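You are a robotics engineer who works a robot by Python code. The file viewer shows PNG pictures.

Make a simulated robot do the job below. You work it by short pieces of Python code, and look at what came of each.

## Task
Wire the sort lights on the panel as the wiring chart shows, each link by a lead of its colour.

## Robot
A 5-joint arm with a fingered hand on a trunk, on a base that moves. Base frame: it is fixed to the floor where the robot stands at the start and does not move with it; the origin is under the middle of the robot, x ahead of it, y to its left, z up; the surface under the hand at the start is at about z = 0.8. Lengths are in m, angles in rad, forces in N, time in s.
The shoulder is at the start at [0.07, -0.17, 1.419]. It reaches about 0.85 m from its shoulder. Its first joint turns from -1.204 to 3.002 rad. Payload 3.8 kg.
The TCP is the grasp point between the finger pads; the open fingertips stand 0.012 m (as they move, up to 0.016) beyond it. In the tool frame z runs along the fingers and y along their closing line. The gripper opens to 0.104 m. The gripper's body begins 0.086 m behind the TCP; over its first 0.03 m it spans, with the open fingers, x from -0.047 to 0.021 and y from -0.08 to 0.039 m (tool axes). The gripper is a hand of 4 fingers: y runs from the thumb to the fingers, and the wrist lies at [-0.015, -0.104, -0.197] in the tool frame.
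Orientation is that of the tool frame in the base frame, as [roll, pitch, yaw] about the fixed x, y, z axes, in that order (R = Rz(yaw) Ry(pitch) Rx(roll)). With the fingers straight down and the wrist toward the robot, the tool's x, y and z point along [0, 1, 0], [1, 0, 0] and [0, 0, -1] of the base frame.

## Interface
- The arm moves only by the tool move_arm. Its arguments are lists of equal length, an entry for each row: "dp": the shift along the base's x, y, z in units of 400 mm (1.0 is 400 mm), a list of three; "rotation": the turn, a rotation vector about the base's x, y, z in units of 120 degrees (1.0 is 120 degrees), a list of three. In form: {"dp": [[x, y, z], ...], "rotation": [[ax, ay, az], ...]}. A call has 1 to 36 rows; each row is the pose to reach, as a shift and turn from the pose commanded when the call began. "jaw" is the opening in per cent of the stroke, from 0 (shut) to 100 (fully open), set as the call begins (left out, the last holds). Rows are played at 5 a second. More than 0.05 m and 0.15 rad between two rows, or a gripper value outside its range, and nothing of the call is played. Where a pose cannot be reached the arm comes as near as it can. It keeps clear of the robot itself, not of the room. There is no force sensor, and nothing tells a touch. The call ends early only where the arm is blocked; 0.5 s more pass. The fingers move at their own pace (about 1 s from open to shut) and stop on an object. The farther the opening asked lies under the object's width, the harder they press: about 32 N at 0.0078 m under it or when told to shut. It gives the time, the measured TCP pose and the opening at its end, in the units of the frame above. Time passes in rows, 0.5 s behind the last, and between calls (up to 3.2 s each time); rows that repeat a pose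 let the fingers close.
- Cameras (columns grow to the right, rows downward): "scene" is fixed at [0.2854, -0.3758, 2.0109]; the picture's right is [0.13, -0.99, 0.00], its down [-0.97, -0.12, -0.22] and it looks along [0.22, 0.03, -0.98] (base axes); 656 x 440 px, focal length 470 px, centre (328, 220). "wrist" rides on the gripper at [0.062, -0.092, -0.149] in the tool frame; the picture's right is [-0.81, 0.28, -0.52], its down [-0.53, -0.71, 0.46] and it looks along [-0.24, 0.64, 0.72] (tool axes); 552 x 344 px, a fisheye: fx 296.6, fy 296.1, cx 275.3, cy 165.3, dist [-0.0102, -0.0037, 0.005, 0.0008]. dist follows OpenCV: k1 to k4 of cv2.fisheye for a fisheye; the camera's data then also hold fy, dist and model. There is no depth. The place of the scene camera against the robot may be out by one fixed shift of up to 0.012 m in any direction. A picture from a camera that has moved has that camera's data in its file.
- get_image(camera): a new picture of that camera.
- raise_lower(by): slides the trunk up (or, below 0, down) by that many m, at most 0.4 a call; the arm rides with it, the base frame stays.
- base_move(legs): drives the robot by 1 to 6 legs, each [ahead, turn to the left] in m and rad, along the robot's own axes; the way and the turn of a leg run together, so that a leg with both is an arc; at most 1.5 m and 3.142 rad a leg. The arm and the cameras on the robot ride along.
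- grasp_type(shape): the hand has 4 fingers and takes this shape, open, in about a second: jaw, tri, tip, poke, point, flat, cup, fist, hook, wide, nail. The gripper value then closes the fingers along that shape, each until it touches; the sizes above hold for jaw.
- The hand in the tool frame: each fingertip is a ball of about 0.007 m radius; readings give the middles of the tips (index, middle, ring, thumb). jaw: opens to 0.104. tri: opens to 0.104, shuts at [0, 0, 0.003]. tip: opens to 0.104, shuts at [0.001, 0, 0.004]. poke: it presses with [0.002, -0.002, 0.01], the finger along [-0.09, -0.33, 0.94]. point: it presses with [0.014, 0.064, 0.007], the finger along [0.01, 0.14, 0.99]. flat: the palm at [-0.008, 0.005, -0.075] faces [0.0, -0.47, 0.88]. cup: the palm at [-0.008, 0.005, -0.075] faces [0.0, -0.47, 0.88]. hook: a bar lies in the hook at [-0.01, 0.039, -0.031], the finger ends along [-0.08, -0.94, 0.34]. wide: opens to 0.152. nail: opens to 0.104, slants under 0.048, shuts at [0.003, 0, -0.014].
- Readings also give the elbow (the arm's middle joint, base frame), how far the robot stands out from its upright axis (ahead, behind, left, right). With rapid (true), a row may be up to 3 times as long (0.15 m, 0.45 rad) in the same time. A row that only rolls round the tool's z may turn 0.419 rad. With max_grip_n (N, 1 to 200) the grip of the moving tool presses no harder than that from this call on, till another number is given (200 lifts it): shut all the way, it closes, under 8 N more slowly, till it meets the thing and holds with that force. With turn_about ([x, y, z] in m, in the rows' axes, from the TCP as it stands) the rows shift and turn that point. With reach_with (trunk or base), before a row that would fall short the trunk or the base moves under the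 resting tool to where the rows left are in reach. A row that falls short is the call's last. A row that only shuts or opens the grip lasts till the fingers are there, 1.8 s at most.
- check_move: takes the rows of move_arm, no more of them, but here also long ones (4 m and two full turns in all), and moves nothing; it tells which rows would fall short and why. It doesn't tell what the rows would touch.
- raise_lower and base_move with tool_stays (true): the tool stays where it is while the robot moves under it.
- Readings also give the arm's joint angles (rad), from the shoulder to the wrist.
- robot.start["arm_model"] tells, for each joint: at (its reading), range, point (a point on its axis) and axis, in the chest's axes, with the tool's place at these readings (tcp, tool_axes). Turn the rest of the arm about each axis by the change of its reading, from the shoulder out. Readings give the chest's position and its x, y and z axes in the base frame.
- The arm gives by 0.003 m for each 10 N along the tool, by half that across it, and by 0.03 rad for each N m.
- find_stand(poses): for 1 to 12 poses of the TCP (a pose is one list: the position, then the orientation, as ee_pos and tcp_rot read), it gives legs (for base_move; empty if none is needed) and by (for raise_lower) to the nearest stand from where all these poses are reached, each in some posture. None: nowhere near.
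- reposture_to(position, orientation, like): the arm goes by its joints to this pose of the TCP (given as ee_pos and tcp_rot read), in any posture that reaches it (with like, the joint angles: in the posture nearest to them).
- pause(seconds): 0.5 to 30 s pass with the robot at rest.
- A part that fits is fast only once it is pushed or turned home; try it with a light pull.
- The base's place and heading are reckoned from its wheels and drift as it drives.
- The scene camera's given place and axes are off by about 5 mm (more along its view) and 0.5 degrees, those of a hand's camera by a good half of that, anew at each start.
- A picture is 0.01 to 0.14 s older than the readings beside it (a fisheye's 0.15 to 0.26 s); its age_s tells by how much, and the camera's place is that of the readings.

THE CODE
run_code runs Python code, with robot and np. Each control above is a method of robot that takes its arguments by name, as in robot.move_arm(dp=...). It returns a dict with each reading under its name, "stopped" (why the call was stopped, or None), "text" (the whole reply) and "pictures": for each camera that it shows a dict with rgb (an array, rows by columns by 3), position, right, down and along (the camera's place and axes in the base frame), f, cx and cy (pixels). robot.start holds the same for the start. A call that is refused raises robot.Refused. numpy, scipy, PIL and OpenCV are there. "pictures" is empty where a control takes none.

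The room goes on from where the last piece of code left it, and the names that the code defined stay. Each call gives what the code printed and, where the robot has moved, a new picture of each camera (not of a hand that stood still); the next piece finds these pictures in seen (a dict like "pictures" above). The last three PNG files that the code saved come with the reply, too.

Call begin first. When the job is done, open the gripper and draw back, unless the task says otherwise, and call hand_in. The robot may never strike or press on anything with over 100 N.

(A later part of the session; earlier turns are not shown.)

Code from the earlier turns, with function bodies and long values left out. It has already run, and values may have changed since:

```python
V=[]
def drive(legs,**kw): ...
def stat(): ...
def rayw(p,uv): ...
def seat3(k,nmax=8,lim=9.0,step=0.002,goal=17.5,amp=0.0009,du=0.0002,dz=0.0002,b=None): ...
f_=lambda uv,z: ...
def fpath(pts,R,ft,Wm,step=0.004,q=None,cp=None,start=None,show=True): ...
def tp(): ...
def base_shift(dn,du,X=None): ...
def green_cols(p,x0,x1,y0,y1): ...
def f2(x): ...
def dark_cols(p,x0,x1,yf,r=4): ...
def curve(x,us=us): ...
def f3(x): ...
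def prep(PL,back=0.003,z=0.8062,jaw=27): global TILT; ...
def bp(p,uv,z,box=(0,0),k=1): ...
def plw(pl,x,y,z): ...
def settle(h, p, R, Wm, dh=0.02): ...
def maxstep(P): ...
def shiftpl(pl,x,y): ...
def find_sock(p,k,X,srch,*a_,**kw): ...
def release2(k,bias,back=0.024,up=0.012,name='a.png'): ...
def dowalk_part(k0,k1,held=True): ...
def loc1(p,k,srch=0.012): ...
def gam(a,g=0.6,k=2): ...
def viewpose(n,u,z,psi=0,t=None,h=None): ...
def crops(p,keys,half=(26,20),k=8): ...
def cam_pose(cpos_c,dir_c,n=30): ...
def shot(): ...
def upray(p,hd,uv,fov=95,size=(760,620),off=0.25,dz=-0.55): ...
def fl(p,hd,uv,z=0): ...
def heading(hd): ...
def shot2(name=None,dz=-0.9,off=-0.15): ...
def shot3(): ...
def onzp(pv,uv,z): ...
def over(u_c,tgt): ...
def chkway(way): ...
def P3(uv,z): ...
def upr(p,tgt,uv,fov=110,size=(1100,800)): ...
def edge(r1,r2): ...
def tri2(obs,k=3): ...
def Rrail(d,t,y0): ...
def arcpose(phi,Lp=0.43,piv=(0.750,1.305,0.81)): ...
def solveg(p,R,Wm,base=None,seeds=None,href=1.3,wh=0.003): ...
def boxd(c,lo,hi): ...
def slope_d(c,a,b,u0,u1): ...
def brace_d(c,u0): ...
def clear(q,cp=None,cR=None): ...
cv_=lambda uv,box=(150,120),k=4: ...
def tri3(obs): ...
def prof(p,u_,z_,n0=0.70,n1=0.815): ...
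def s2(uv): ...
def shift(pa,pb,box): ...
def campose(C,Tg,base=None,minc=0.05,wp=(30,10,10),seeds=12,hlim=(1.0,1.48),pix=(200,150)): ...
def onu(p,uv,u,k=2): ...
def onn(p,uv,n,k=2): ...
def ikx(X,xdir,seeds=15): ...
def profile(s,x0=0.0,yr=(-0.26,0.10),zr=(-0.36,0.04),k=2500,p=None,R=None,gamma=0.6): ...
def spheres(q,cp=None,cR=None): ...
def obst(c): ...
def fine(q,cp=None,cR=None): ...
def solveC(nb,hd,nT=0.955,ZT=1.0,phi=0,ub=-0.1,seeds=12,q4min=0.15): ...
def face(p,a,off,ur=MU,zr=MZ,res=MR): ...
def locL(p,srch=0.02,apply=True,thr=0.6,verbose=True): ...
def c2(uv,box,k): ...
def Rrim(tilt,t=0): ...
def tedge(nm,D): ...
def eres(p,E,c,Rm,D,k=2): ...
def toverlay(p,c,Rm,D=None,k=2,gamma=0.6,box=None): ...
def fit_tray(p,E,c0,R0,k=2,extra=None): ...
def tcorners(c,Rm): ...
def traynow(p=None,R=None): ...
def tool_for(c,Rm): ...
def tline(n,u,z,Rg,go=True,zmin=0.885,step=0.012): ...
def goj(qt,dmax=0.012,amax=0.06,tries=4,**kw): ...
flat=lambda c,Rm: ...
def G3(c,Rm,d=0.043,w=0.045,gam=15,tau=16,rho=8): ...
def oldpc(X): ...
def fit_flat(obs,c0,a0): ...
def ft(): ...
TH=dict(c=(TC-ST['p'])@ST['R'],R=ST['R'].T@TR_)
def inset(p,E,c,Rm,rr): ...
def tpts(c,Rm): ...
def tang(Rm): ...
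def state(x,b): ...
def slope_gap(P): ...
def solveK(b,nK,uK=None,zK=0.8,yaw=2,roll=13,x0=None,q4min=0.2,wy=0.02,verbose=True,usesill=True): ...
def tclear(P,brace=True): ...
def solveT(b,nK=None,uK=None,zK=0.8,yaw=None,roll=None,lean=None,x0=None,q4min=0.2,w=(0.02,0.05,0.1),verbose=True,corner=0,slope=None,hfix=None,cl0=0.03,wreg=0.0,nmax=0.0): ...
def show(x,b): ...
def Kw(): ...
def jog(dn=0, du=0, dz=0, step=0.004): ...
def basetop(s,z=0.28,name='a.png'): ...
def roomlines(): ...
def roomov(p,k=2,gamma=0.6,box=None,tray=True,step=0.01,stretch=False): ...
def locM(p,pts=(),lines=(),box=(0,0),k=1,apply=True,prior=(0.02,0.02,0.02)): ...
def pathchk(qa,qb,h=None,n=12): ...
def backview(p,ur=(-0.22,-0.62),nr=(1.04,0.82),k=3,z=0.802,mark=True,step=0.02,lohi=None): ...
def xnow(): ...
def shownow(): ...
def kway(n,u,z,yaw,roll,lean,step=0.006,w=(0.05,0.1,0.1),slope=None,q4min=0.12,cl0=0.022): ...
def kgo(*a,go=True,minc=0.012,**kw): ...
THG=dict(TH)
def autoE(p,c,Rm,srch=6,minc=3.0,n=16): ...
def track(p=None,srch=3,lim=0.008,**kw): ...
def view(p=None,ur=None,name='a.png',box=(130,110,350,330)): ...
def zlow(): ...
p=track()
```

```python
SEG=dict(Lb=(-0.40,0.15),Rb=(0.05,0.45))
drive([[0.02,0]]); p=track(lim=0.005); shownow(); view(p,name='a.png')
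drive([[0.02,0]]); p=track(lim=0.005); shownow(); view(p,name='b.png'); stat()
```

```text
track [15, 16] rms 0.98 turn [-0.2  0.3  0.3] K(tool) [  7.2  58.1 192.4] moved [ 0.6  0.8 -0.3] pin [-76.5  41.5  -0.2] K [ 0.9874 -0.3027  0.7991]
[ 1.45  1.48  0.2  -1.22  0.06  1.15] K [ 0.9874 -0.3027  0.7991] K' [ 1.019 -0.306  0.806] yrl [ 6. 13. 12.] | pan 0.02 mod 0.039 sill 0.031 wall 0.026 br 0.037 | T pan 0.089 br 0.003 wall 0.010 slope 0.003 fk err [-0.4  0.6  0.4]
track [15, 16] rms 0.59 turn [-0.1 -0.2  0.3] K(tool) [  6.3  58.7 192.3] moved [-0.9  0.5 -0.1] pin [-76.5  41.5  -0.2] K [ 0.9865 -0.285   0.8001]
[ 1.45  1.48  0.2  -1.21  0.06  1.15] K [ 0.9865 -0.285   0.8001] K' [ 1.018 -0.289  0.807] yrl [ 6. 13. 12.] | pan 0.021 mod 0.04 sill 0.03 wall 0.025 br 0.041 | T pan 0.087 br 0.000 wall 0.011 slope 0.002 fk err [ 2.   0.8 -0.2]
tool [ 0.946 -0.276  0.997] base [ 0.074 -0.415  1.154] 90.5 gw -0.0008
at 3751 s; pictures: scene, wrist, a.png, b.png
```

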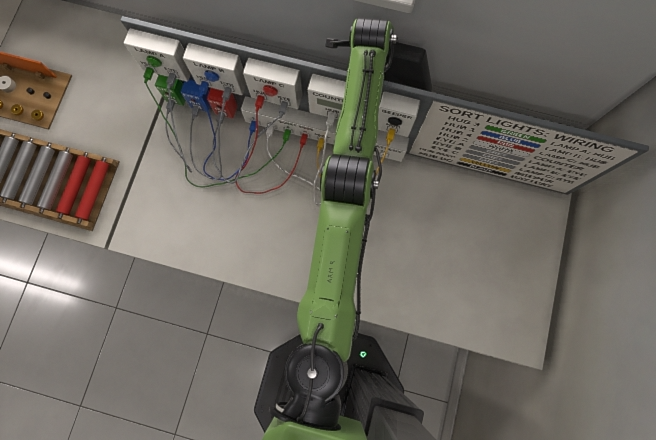

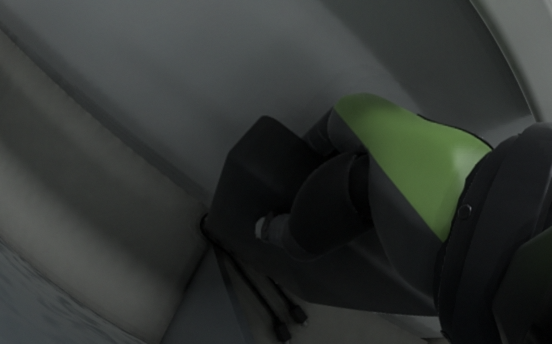

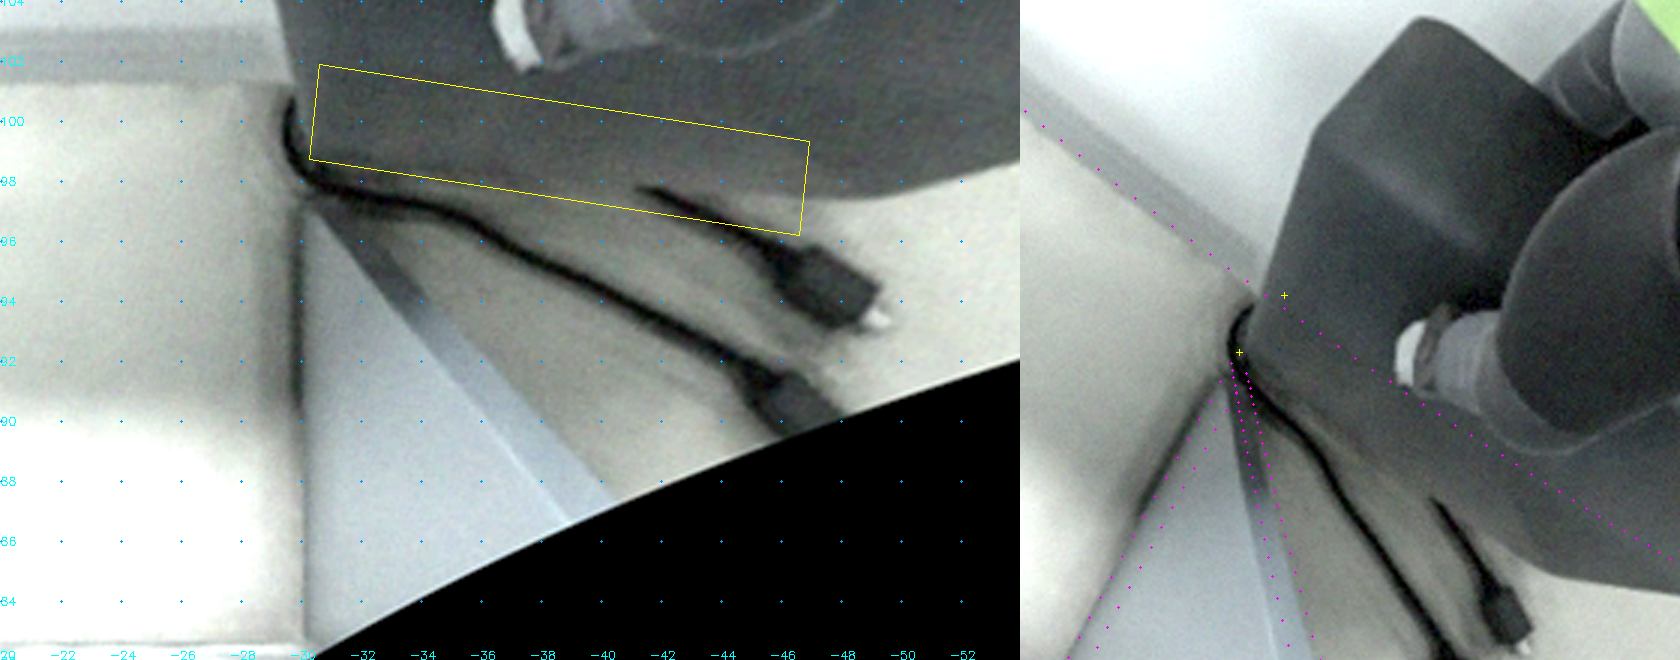

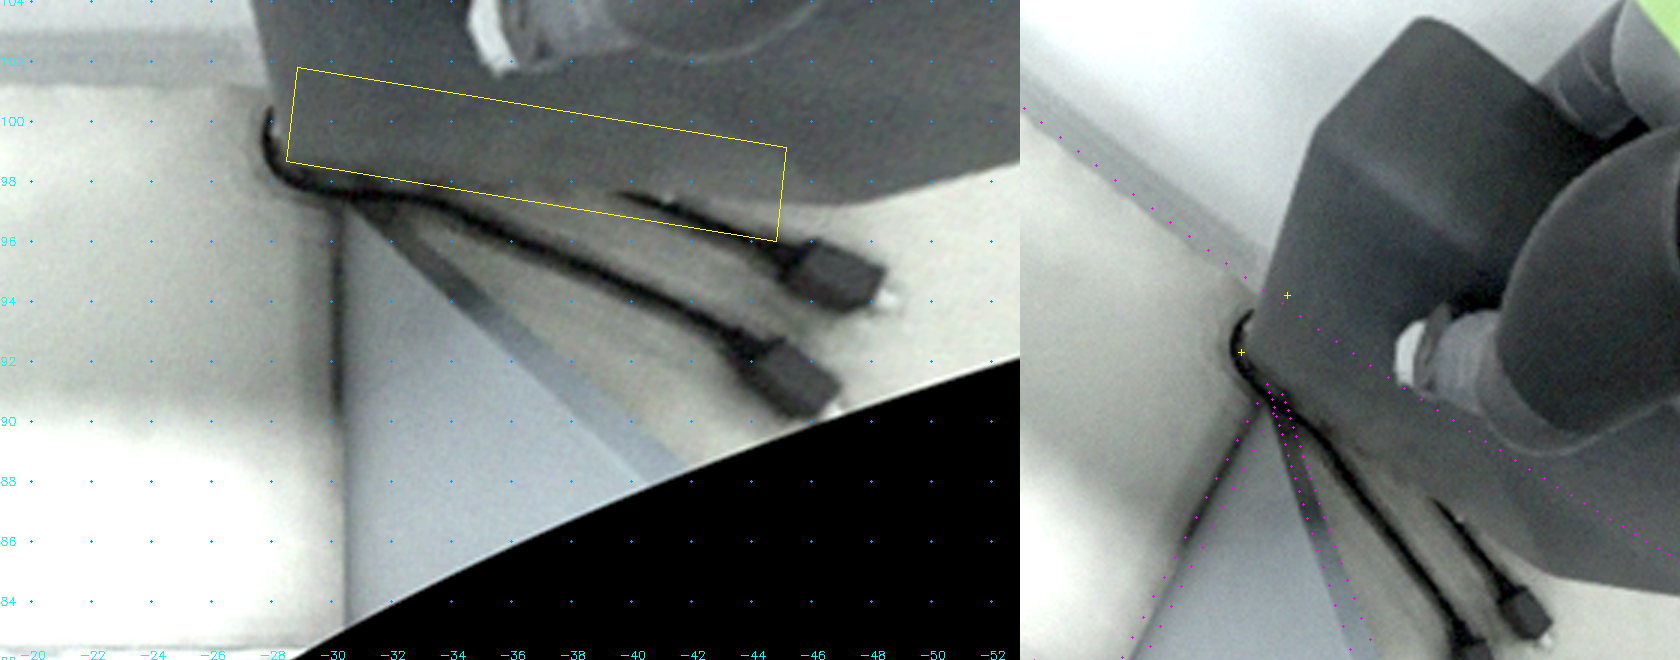

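```python
drive([[0.04,0]]); p=track(lim=0.005); shownow(); view(p,name='a.png')
drive([[0.04,0]]); p=track(lim=0.005); shownow(); view(p,name='b.png'); stat()
```

```text
track [11, 16] rms 0.5 turn [ 0.3  1.  -0.9] K(tool) [ 10.5  57.8 192.4] moved [ 4.2 -0.9  0.1] pin [-76.5  41.4  -0.3] K [ 0.9857 -0.2384  0.7988]
[ 1.45  1.48  0.2  -1.22  0.06  1.16] K [ 0.9857 -0.2384  0.7988] K' [ 1.017 -0.242  0.805] yrl [ 6. 13. 11.] | pan 0.02 mod 0.038 sill 0.031 wall 0.029 br 0.062 | T pan 0.090 br 0.000 wall 0.012 slope 0.002 fk err [-1.5 -1.   1.8]
track [14, 16] rms 1.0 turn [ 0.1  0.3 -0.1] K(tool) [ 11.5  57.4 192.4] moved [ 1.  -0.4  0. ] pin [-76.5  41.4  -0.2] K [ 0.9855 -0.199   0.8005]
[ 1.45  1.48  0.2  -1.21  0.06  1.15] K [ 0.9855 -0.199   0.8005] K' [ 1.017 -0.202  0.807] yrl [ 6. 12. 11.] | pan 0.02 mod 0.038 sill 0.031 wall 0.028 br 0.09 | T pan 0.090 br 0.000 wall 0.012 slope 0.003 fk err [-0.4  0.7 -0.3]
tool [ 0.946 -0.195  0.998] base [ 0.072 -0.333  1.155] 90.5 gw -0.0008
at 3753 s; pictures: scene, wrist, a.png, b.png
```

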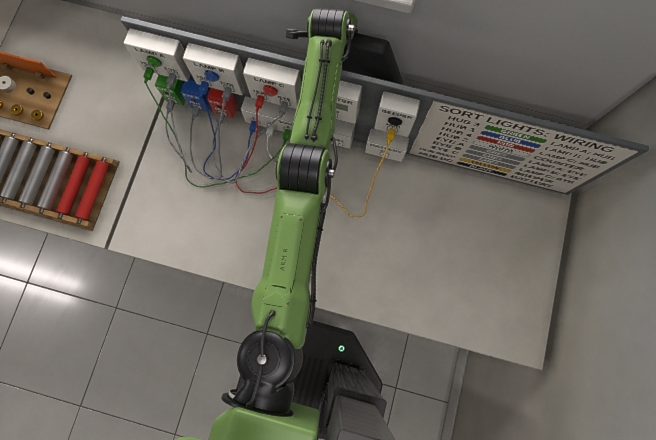

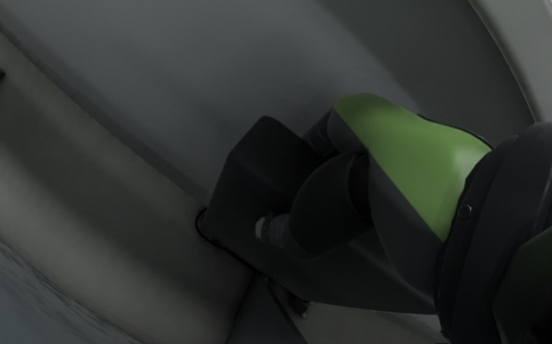

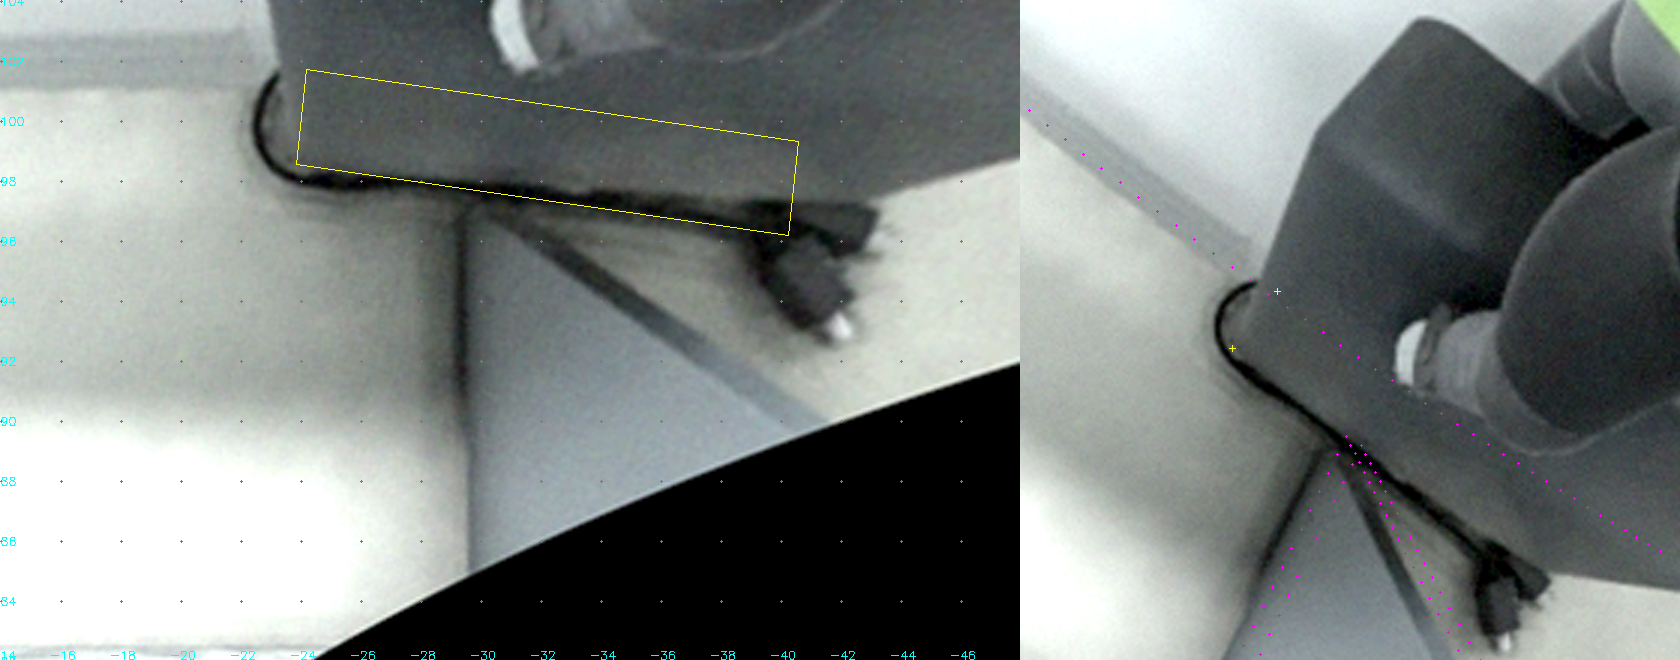

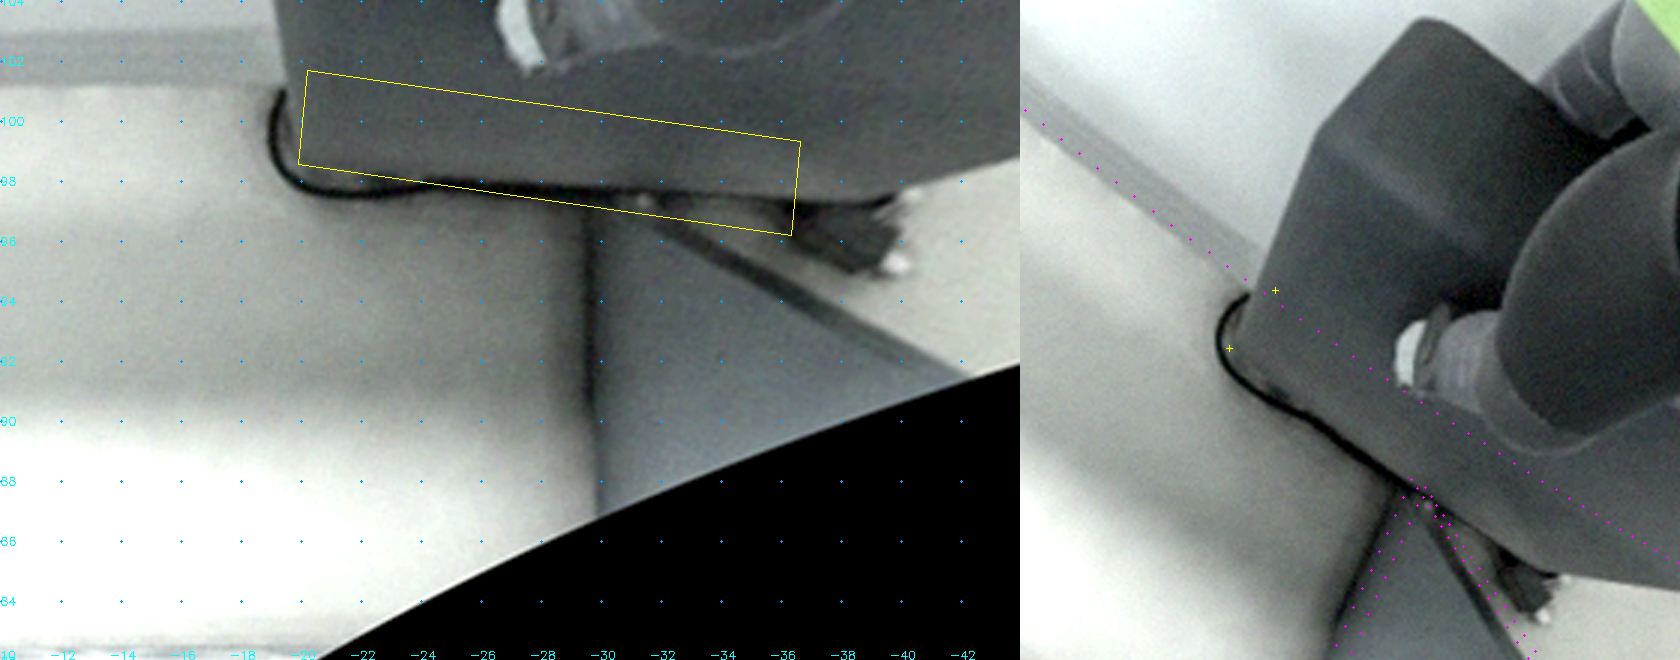

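```python
kgo(0.986,Kw()[1]+0.002,0.8000,5,15,11,step=0.004,w=(0.08,0.1,0.01))
drive([[0.03,0]]); p=track(lim=0.006); shownow(); view(p,name='a.png')
drive([[0.03,0]]); p=track(lim=0.006); shownow(); view(p,name='b.png'); stat()
```

```text
[ 1.4   1.46  0.21 -1.22  0.08  1.15] K [ 0.986 -0.197  0.8  ] K' [ 1.017 -0.2    0.807] yrl [ 5. 14. 12.] wr [ 0.858 -0.178  1.203] | pan 0.015 mod 0.034 sill 0.032 wall 0.028 br 0.1 | T pan 0.088 br 0.000 wall 0.012 slope 0.004
[ 1.4   1.46  0.21 -1.22  0.09  1.15] K [ 0.9849 -0.1969  0.7995] K' [ 1.016 -0.2    0.806] yrl [ 5. 14. 12.] | pan 0.015 mod 0.033 sill 0.032 wall 0.028 br 0.099 | T pan 0.088 br 0.000 wall 0.013 slope 0.003 fk err [ 0.7 -0.1 -0.3]
track [16, 16] rms 0.83 turn [-0.3 -1.1  1.9] K(tool) [  5.8  58.7 192.3] moved [-5.7  1.3 -0.1] pin [-76.5  41.4  -0. ] K [ 0.9887 -0.1741  0.8004]
[ 1.4   1.46  0.21 -1.22  0.09  1.15] K [ 0.9887 -0.1741  0.8004] K' [ 1.02  -0.178  0.808] yrl [ 7. 16. 13.] | pan 0.015 mod 0.033 sill 0.033 wall 0.028 br 0.123 | T pan 0.084 br 0.000 wall 0.009 slope 0.005 fk err [-0.2 -0.6 -0.4]
track [16, 16] rms 0.49 turn [-0.   0.   0.1] K(tool) [  5.8  58.9 192.2] moved [-0.   0.2 -0. ] pin [-76.5  41.3  -0.2] K [ 0.9893 -0.145   0.801 ]
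[ 1.4   1.46  0.21 -1.21  0.09  1.16] K [ 0.9893 -0.145   0.801 ] K' [ 1.02  -0.149  0.808] yrl [ 7. 16. 13.] | pan 0.015 mod 0.034 sill 0.032 wall 0.028 br 0.149 | T pan 0.084 br 0.000 wall 0.009 slope 0.005 fk err [-0.5 -0.7  0.2]
tool [ 0.946 -0.128  0.997] base [ 0.071 -0.276  1.156] 90.5 gw 0.0002
at 3757 s; pictures: scene, wrist, a.png, b.png
```

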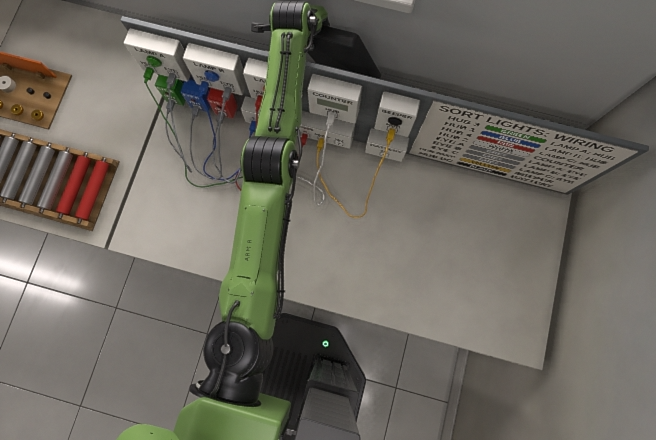

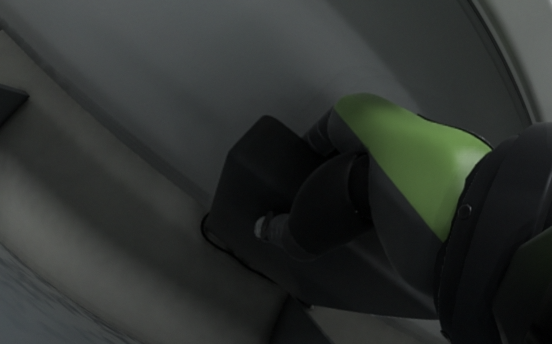

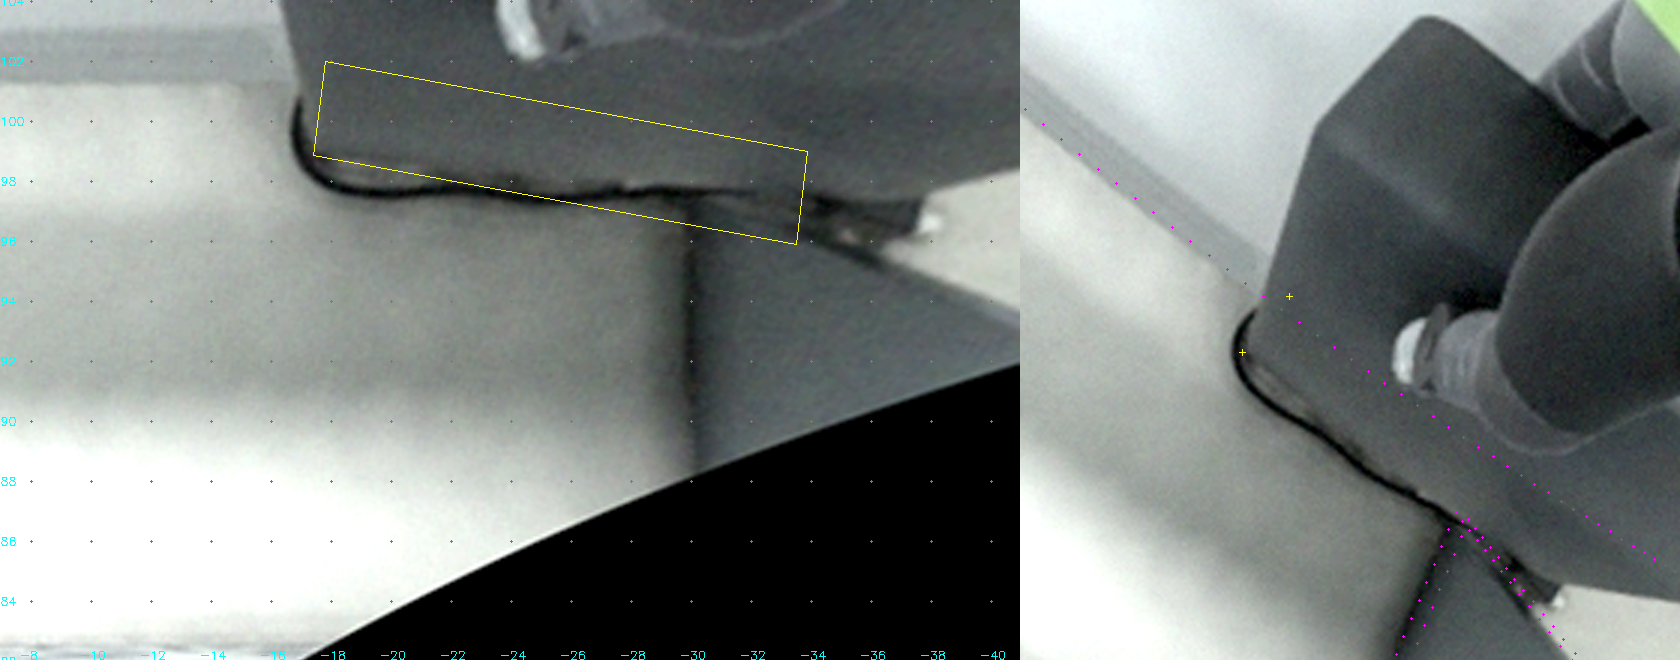

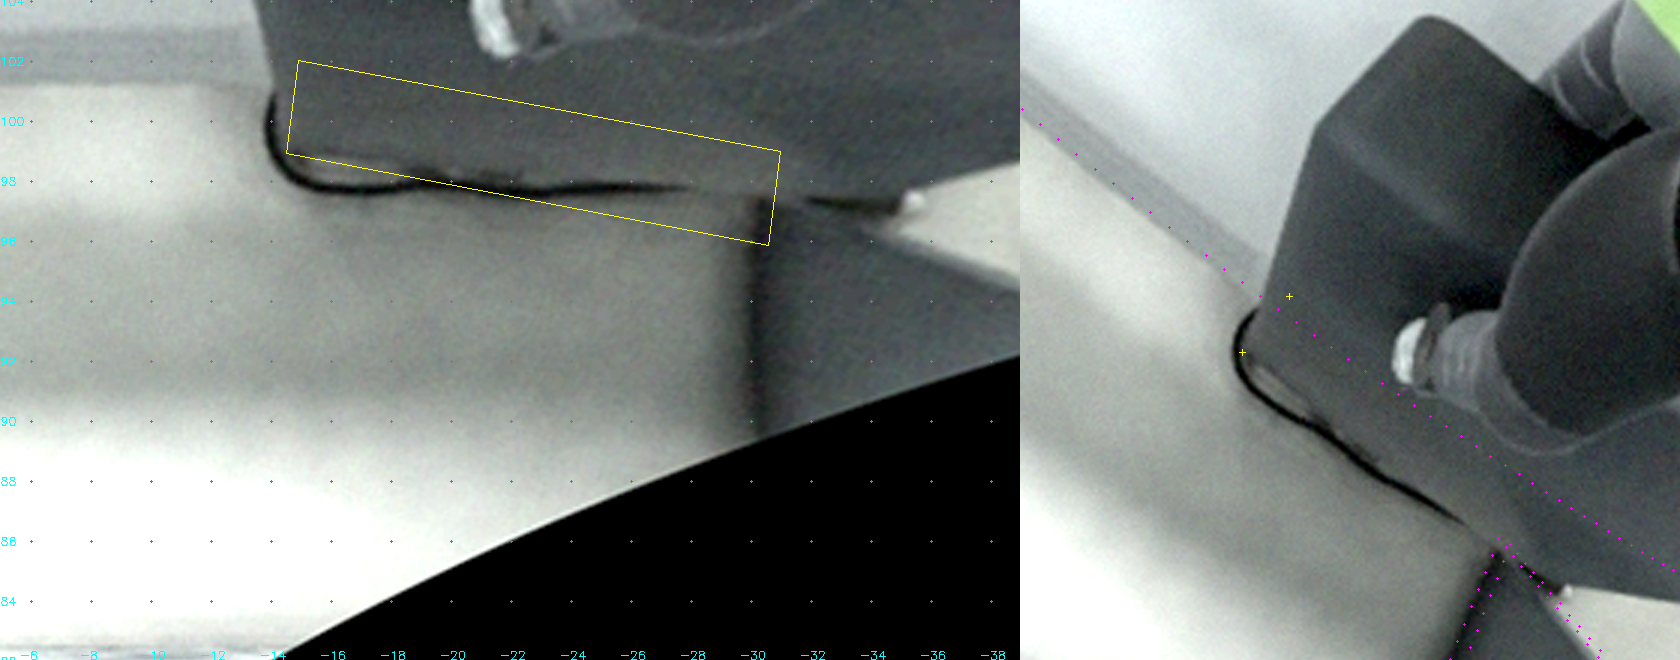

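```python
drive([[0.025,0]]); p=track(lim=0.008); shownow(); view(p,name='a.png')
drive([[0.025,0]]); p=track(lim=0.008); shownow(); view(p,name='b.png'); stat()
```

```text
track [16, 16] rms 0.06 turn [-0.2 -0.2  0.3] K(tool) [  5.   59.4 192.1] moved [-0.7  0.5 -0.1] pin [-76.5  41.3  -0.1] K [ 0.99   -0.1213  0.8003]
[ 1.4   1.46  0.21 -1.21  0.09  1.16] K [ 0.99   -0.1213  0.8003] K' [ 1.021 -0.125  0.808] yrl [ 7. 15. 13.] | pan 0.015 mod 0.034 sill 0.032 wall 0.028 br 0.149 | T pan 0.083 br 0.013 wall 0.008 slope 0.004 fk err [ 0.5 -0.6  0.2]
track [16, 16] rms 0.11 turn [-0.4  0.4  0. ] K(tool) [  6.3  60.7 191.7] moved [ 1.2  1.3 -0.4] pin [-76.5  41.2  -0.1] K [ 0.9921 -0.0955  0.801 ]
[ 1.4   1.46  0.21 -1.21  0.09  1.15] K [ 0.9921 -0.0955  0.801 ] K' [ 1.023 -0.1    0.808] yrl [ 7. 15. 13.] | pan 0.015 mod 0.033 sill 0.033 wall 0.028 br 0.124 | T pan 0.083 br 0.038 wall 0.006 slope 0.006 fk err [-0.3  1.4 -1. ]
tool [ 0.947 -0.079  0.996] base [ 0.072 -0.225  1.154] 90.4 gw 0.0002
at 3759 s; pictures: scene, wrist, a.png, b.png
```

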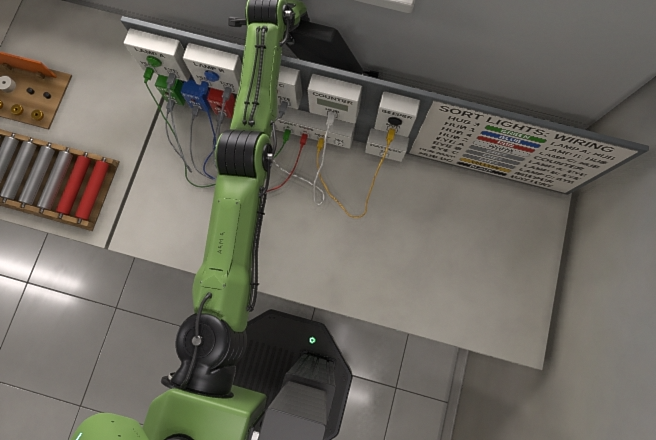

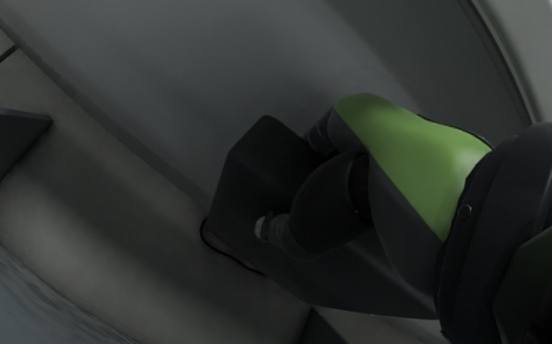

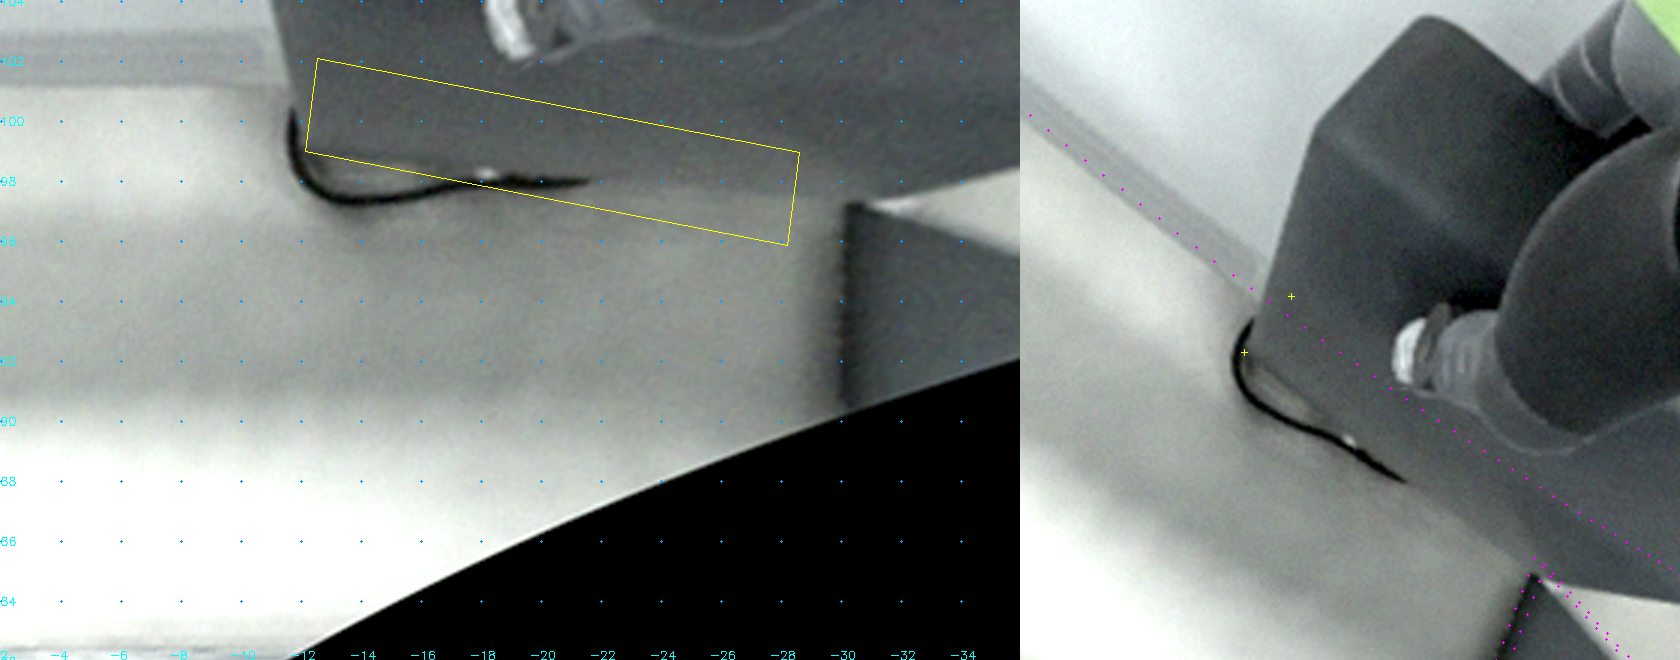

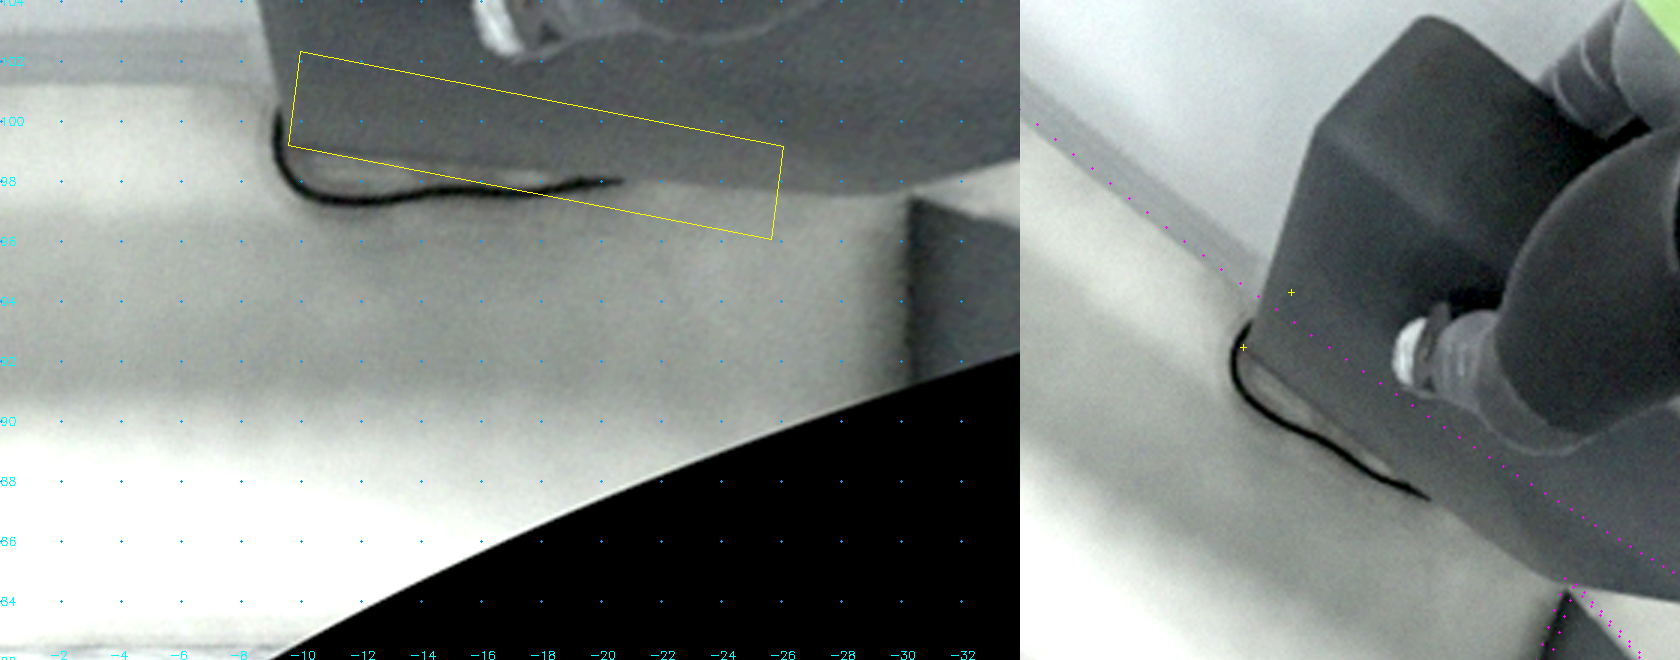

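```python
drive([[0.02,0]]); p=track(lim=0.008)
kgo(0.958,Kw()[1]+0.0,0.8000,2,14,7,step=0.004,w=(0.04,0.1,0.01),cl0=0.025); p=track(lim=0.008); view(p,name='a.png')
drive([[0.05,0]]); p=track(lim=0.008); shownow(); view(p,name='b.png'); stat()
```

```text
track [16, 16] rms 0.08 turn [ 0.3 -0.2 -0. ] K(tool) [  5.6  59.9 192. ] moved [-0.6 -0.8  0.3] pin [-76.5  41.2  -0.1] K [ 0.9919 -0.0745  0.7996]
[ 1.52  1.49  0.21 -1.29 -0.06  1.15] K [ 0.958 -0.074  0.8  ] K' [ 0.99  -0.076  0.805] yrl [ 3. 14.  8.] wr [ 0.859 -0.077  1.211] | pan 0.02 mod 0.038 sill 0.034 wall 0.041 br 0.132 | T pan 0.082 br 0.055 wall 0.039 slope -0.020
[ 1.52  1.49  0.21 -1.3  -0.06  1.15] K [ 0.9586 -0.074   0.801 ] K' [ 0.99  -0.075  0.805] yrl [ 3. 14.  8.] | pan 0.02 mod 0.038 sill 0.035 wall 0.041 br 0.132 | T pan 0.084 br 0.056 wall 0.039 slope -0.019 fk err [-1.5  0.1 -2. ]
track [16, 13] rms 0.39 turn [-0.2  0.8 -0.5] K(tool) [  8.6  60.6 191.6] moved [ 3.   0.7 -0.4] pin [-76.5  41.3  -0.2] K [ 0.9589 -0.0709  0.801 ]
track [14, 16] rms 0.83 turn [ 0.4  0.9 -1.1] K(tool) [ 12.7  59.3 191.8] moved [ 4.  -1.3  0.2] pin [-76.5  41.3  -0.3] K [ 0.9551 -0.0182  0.7993]
[ 1.52  1.49  0.21 -1.3  -0.06  1.16] K [ 0.9551 -0.0182  0.7993] K' [ 0.987 -0.019  0.803] yrl [ 2. 12.  7.] | pan 0.021 mod 0.039 sill 0.034 wall 0.043 br 0.091 | T pan 0.085 br 0.110 wall 0.042 slope -0.023 fk err [-1.6 -0.7  1. ]
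tool [ 0.929 -0.02   0.999] base [ 0.069 -0.156  1.156] 90.3 gw -0.0001
at 3764 s; pictures: scene, wrist, a.png, b.png
```

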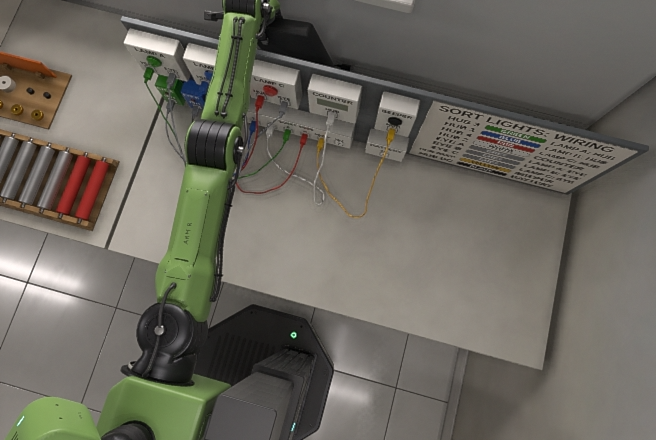

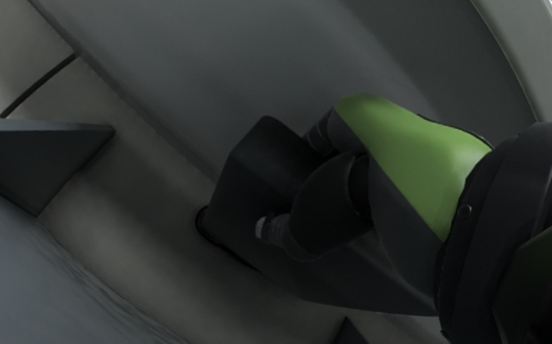

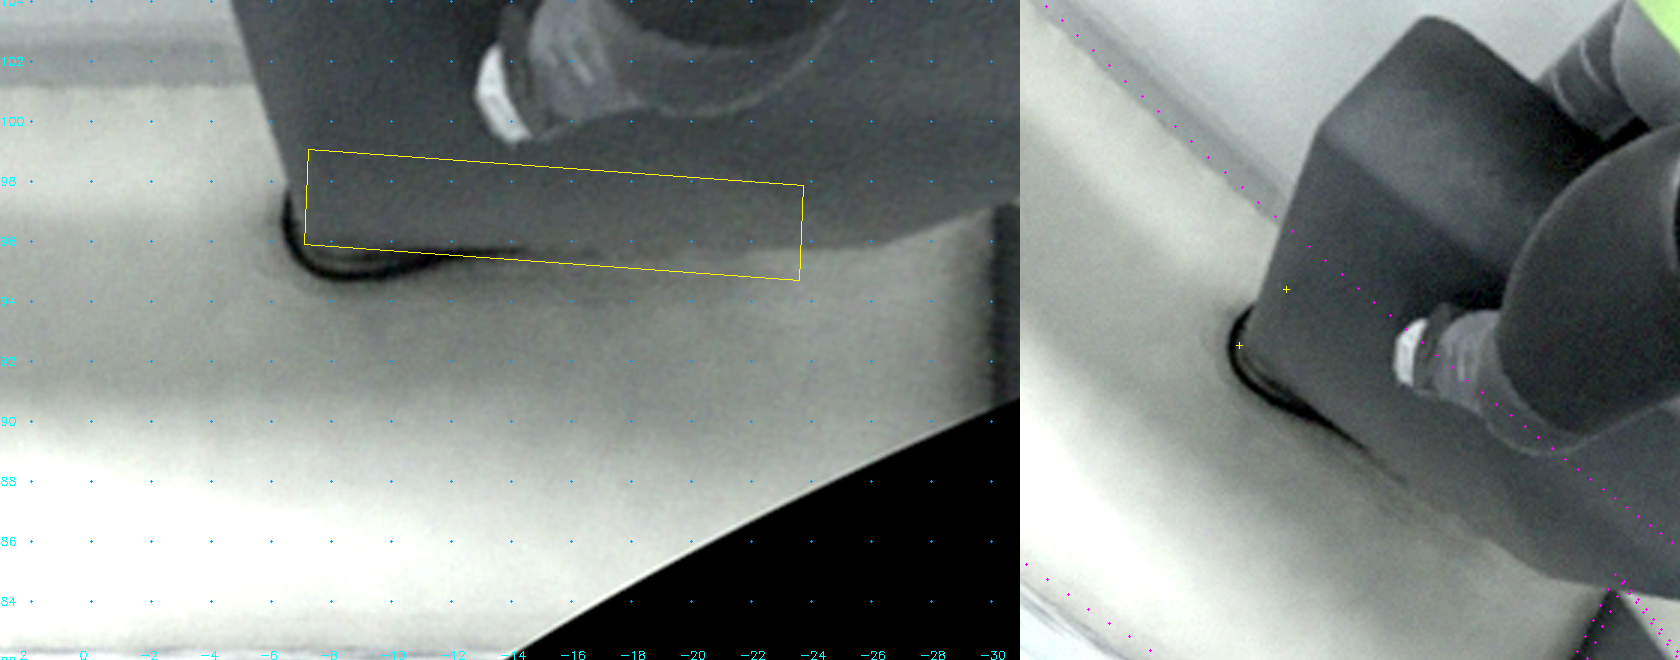

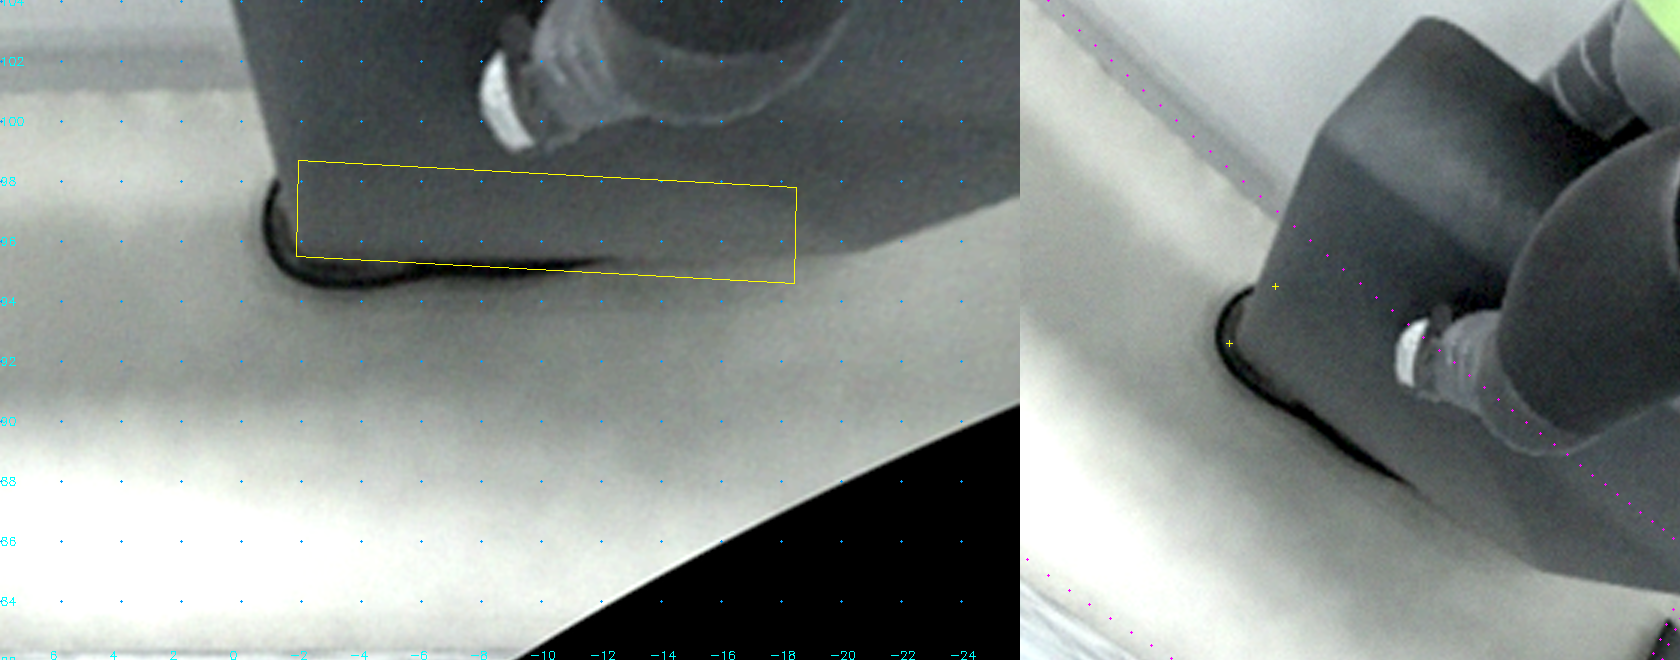

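```python
kgo(0.952,Kw()[1],0.8003,-12,14,7,step=0.004,w=(0.1,0.05,0.005),cl0=0.025); p=track(lim=0.008); view(p,name='a.png');
```

```text
[ 1.64  1.5   0.19 -1.29 -0.34  1.16] K [ 0.952 -0.018  0.8  ] K' [ 0.983 -0.012  0.804] yrl [-12.  13.   7.] wr [ 0.86  -0.043  1.212] | pan 0.017 mod 0.032 sill 0.033 wall 0.041 br 0.106 | T pan 0.079 br 0.114 wall 0.016 slope -0.025
[ 1.64  1.5   0.19 -1.29 -0.34  1.16] K [ 0.9513 -0.0172  0.8   ] K' [ 0.983 -0.011  0.804] yrl [-12.  12.   7.] | pan 0.018 mod 0.034 sill 0.032 wall 0.039 br 0.106 | T pan 0.080 br 0.115 wall 0.017 slope -0.025 fk err [1.4 0.8 1. ]
track [16, 16] rms 0.78 turn [-0.2 -0.5  0.6] K(tool) [ 10.5  59.8 191.8] moved [-2.2  0.5 -0. ] pin [-76.5  41.4  -0.1] K [ 0.9525 -0.0191  0.8001]
at 3766 s; pictures: scene, wrist, a.png
```

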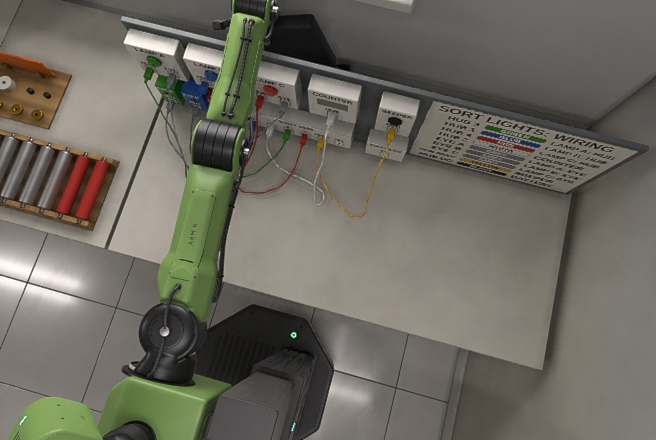

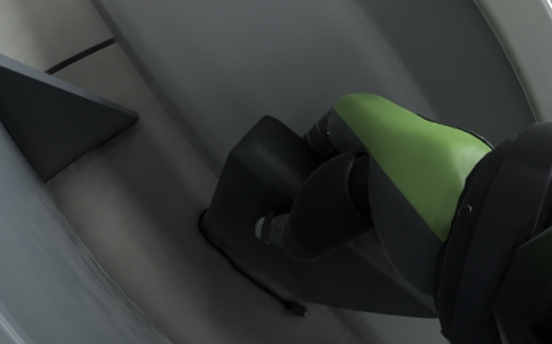

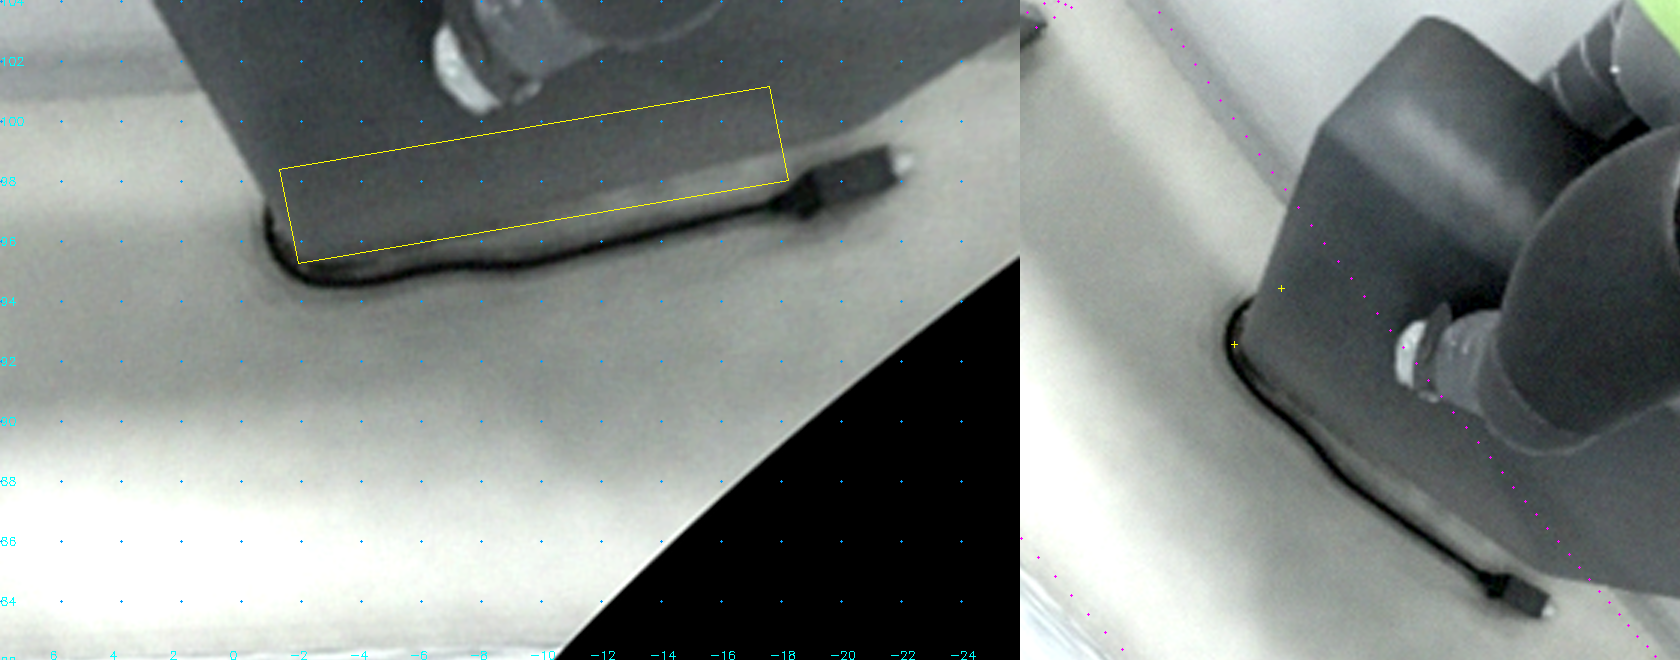

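```python
kgo(0.922,Kw()[1]+0.004,0.8000,-12,13,2,step=0.004,w=(0.05,0.05,0.005),cl0=0.025); p=track(lim=0.008)
drive([[0.035,0]]); p=track(lim=0.008); shownow(); view(p,name='a.png')
drive([[0.035,0]]); p=track(lim=0.008); shownow(); view(p,name='b.png'); stat()
```

```text
[ 1.63  1.49  0.21 -1.38 -0.33  1.16] K [ 0.922 -0.015  0.8  ] K' [ 0.953 -0.008  0.802] yrl [-12.  13.   3.] wr [ 0.861 -0.036  1.218] | pan 0.025 mod 0.039 sill 0.038 wall 0.051 br 0.104 | T pan 0.066 br 0.109 wall 0.043 slope -0.051
[ 1.63  1.49  0.2  -1.38 -0.33  1.16] K [ 0.9209 -0.0165  0.7992] K' [ 0.952 -0.01   0.801] yrl [-12.  13.   4.] | pan 0.025 mod 0.039 sill 0.039 wall 0.053 br 0.106 | T pan 0.064 br 0.110 wall 0.045 slope -0.052 fk err [-0.  -0.2  0.7]
track [11, 16] rms 0.69 turn [-0.2 -0.6  0.7] K(tool) [  7.5  60.6 191.6] moved [-3.   0.9 -0.1] pin [-76.5  41.5  -0.1] K [ 0.9228 -0.0189  0.7993]
track [9, 16] rms 0.09 turn [ 0.1  1.  -1.3] K(tool) [ 12.3  60.2 191.5] moved [ 4.8 -0.5 -0.1] pin [-76.5  41.3  -0.3] K [0.9194 0.0206 0.8012]
[ 1.63  1.49  0.21 -1.39 -0.33  1.16] K [0.9194 0.0206 0.8012] K' [0.951 0.028 0.803] yrl [-12.  12.   3.] | pan 0.026 mod 0.04 sill 0.039 wall 0.053 br 0.079 | T pan 0.064 br 0.077 wall 0.044 slope -0.052 fk err [-0.2 -0.5 -0.4]
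track [10, 16] rms 0.76 turn [ 0.1  0.2 -0.2] K(tool) [ 13.   59.7 191.6] moved [ 0.7 -0.5  0.1] pin [-76.5  41.4  -0.2] K [0.9185 0.055  0.7997]
[ 1.63  1.49  0.21 -1.39 -0.33  1.16] K [0.9185 0.055  0.7997] K' [0.95  0.062 0.801] yrl [-12.  12.   3.] | pan 0.026 mod 0.04 sill 0.039 wall 0.054 br 0.059 | T pan 0.064 br 0.046 wall 0.045 slope -0.054 fk err [-0.6  0.2  1. ]
tool [0.908 0.052 1.001] base [ 0.069 -0.087  1.156] 90.3 gw -0.0001
at 3771 s; pictures: scene, wrist, a.png, b.png
```

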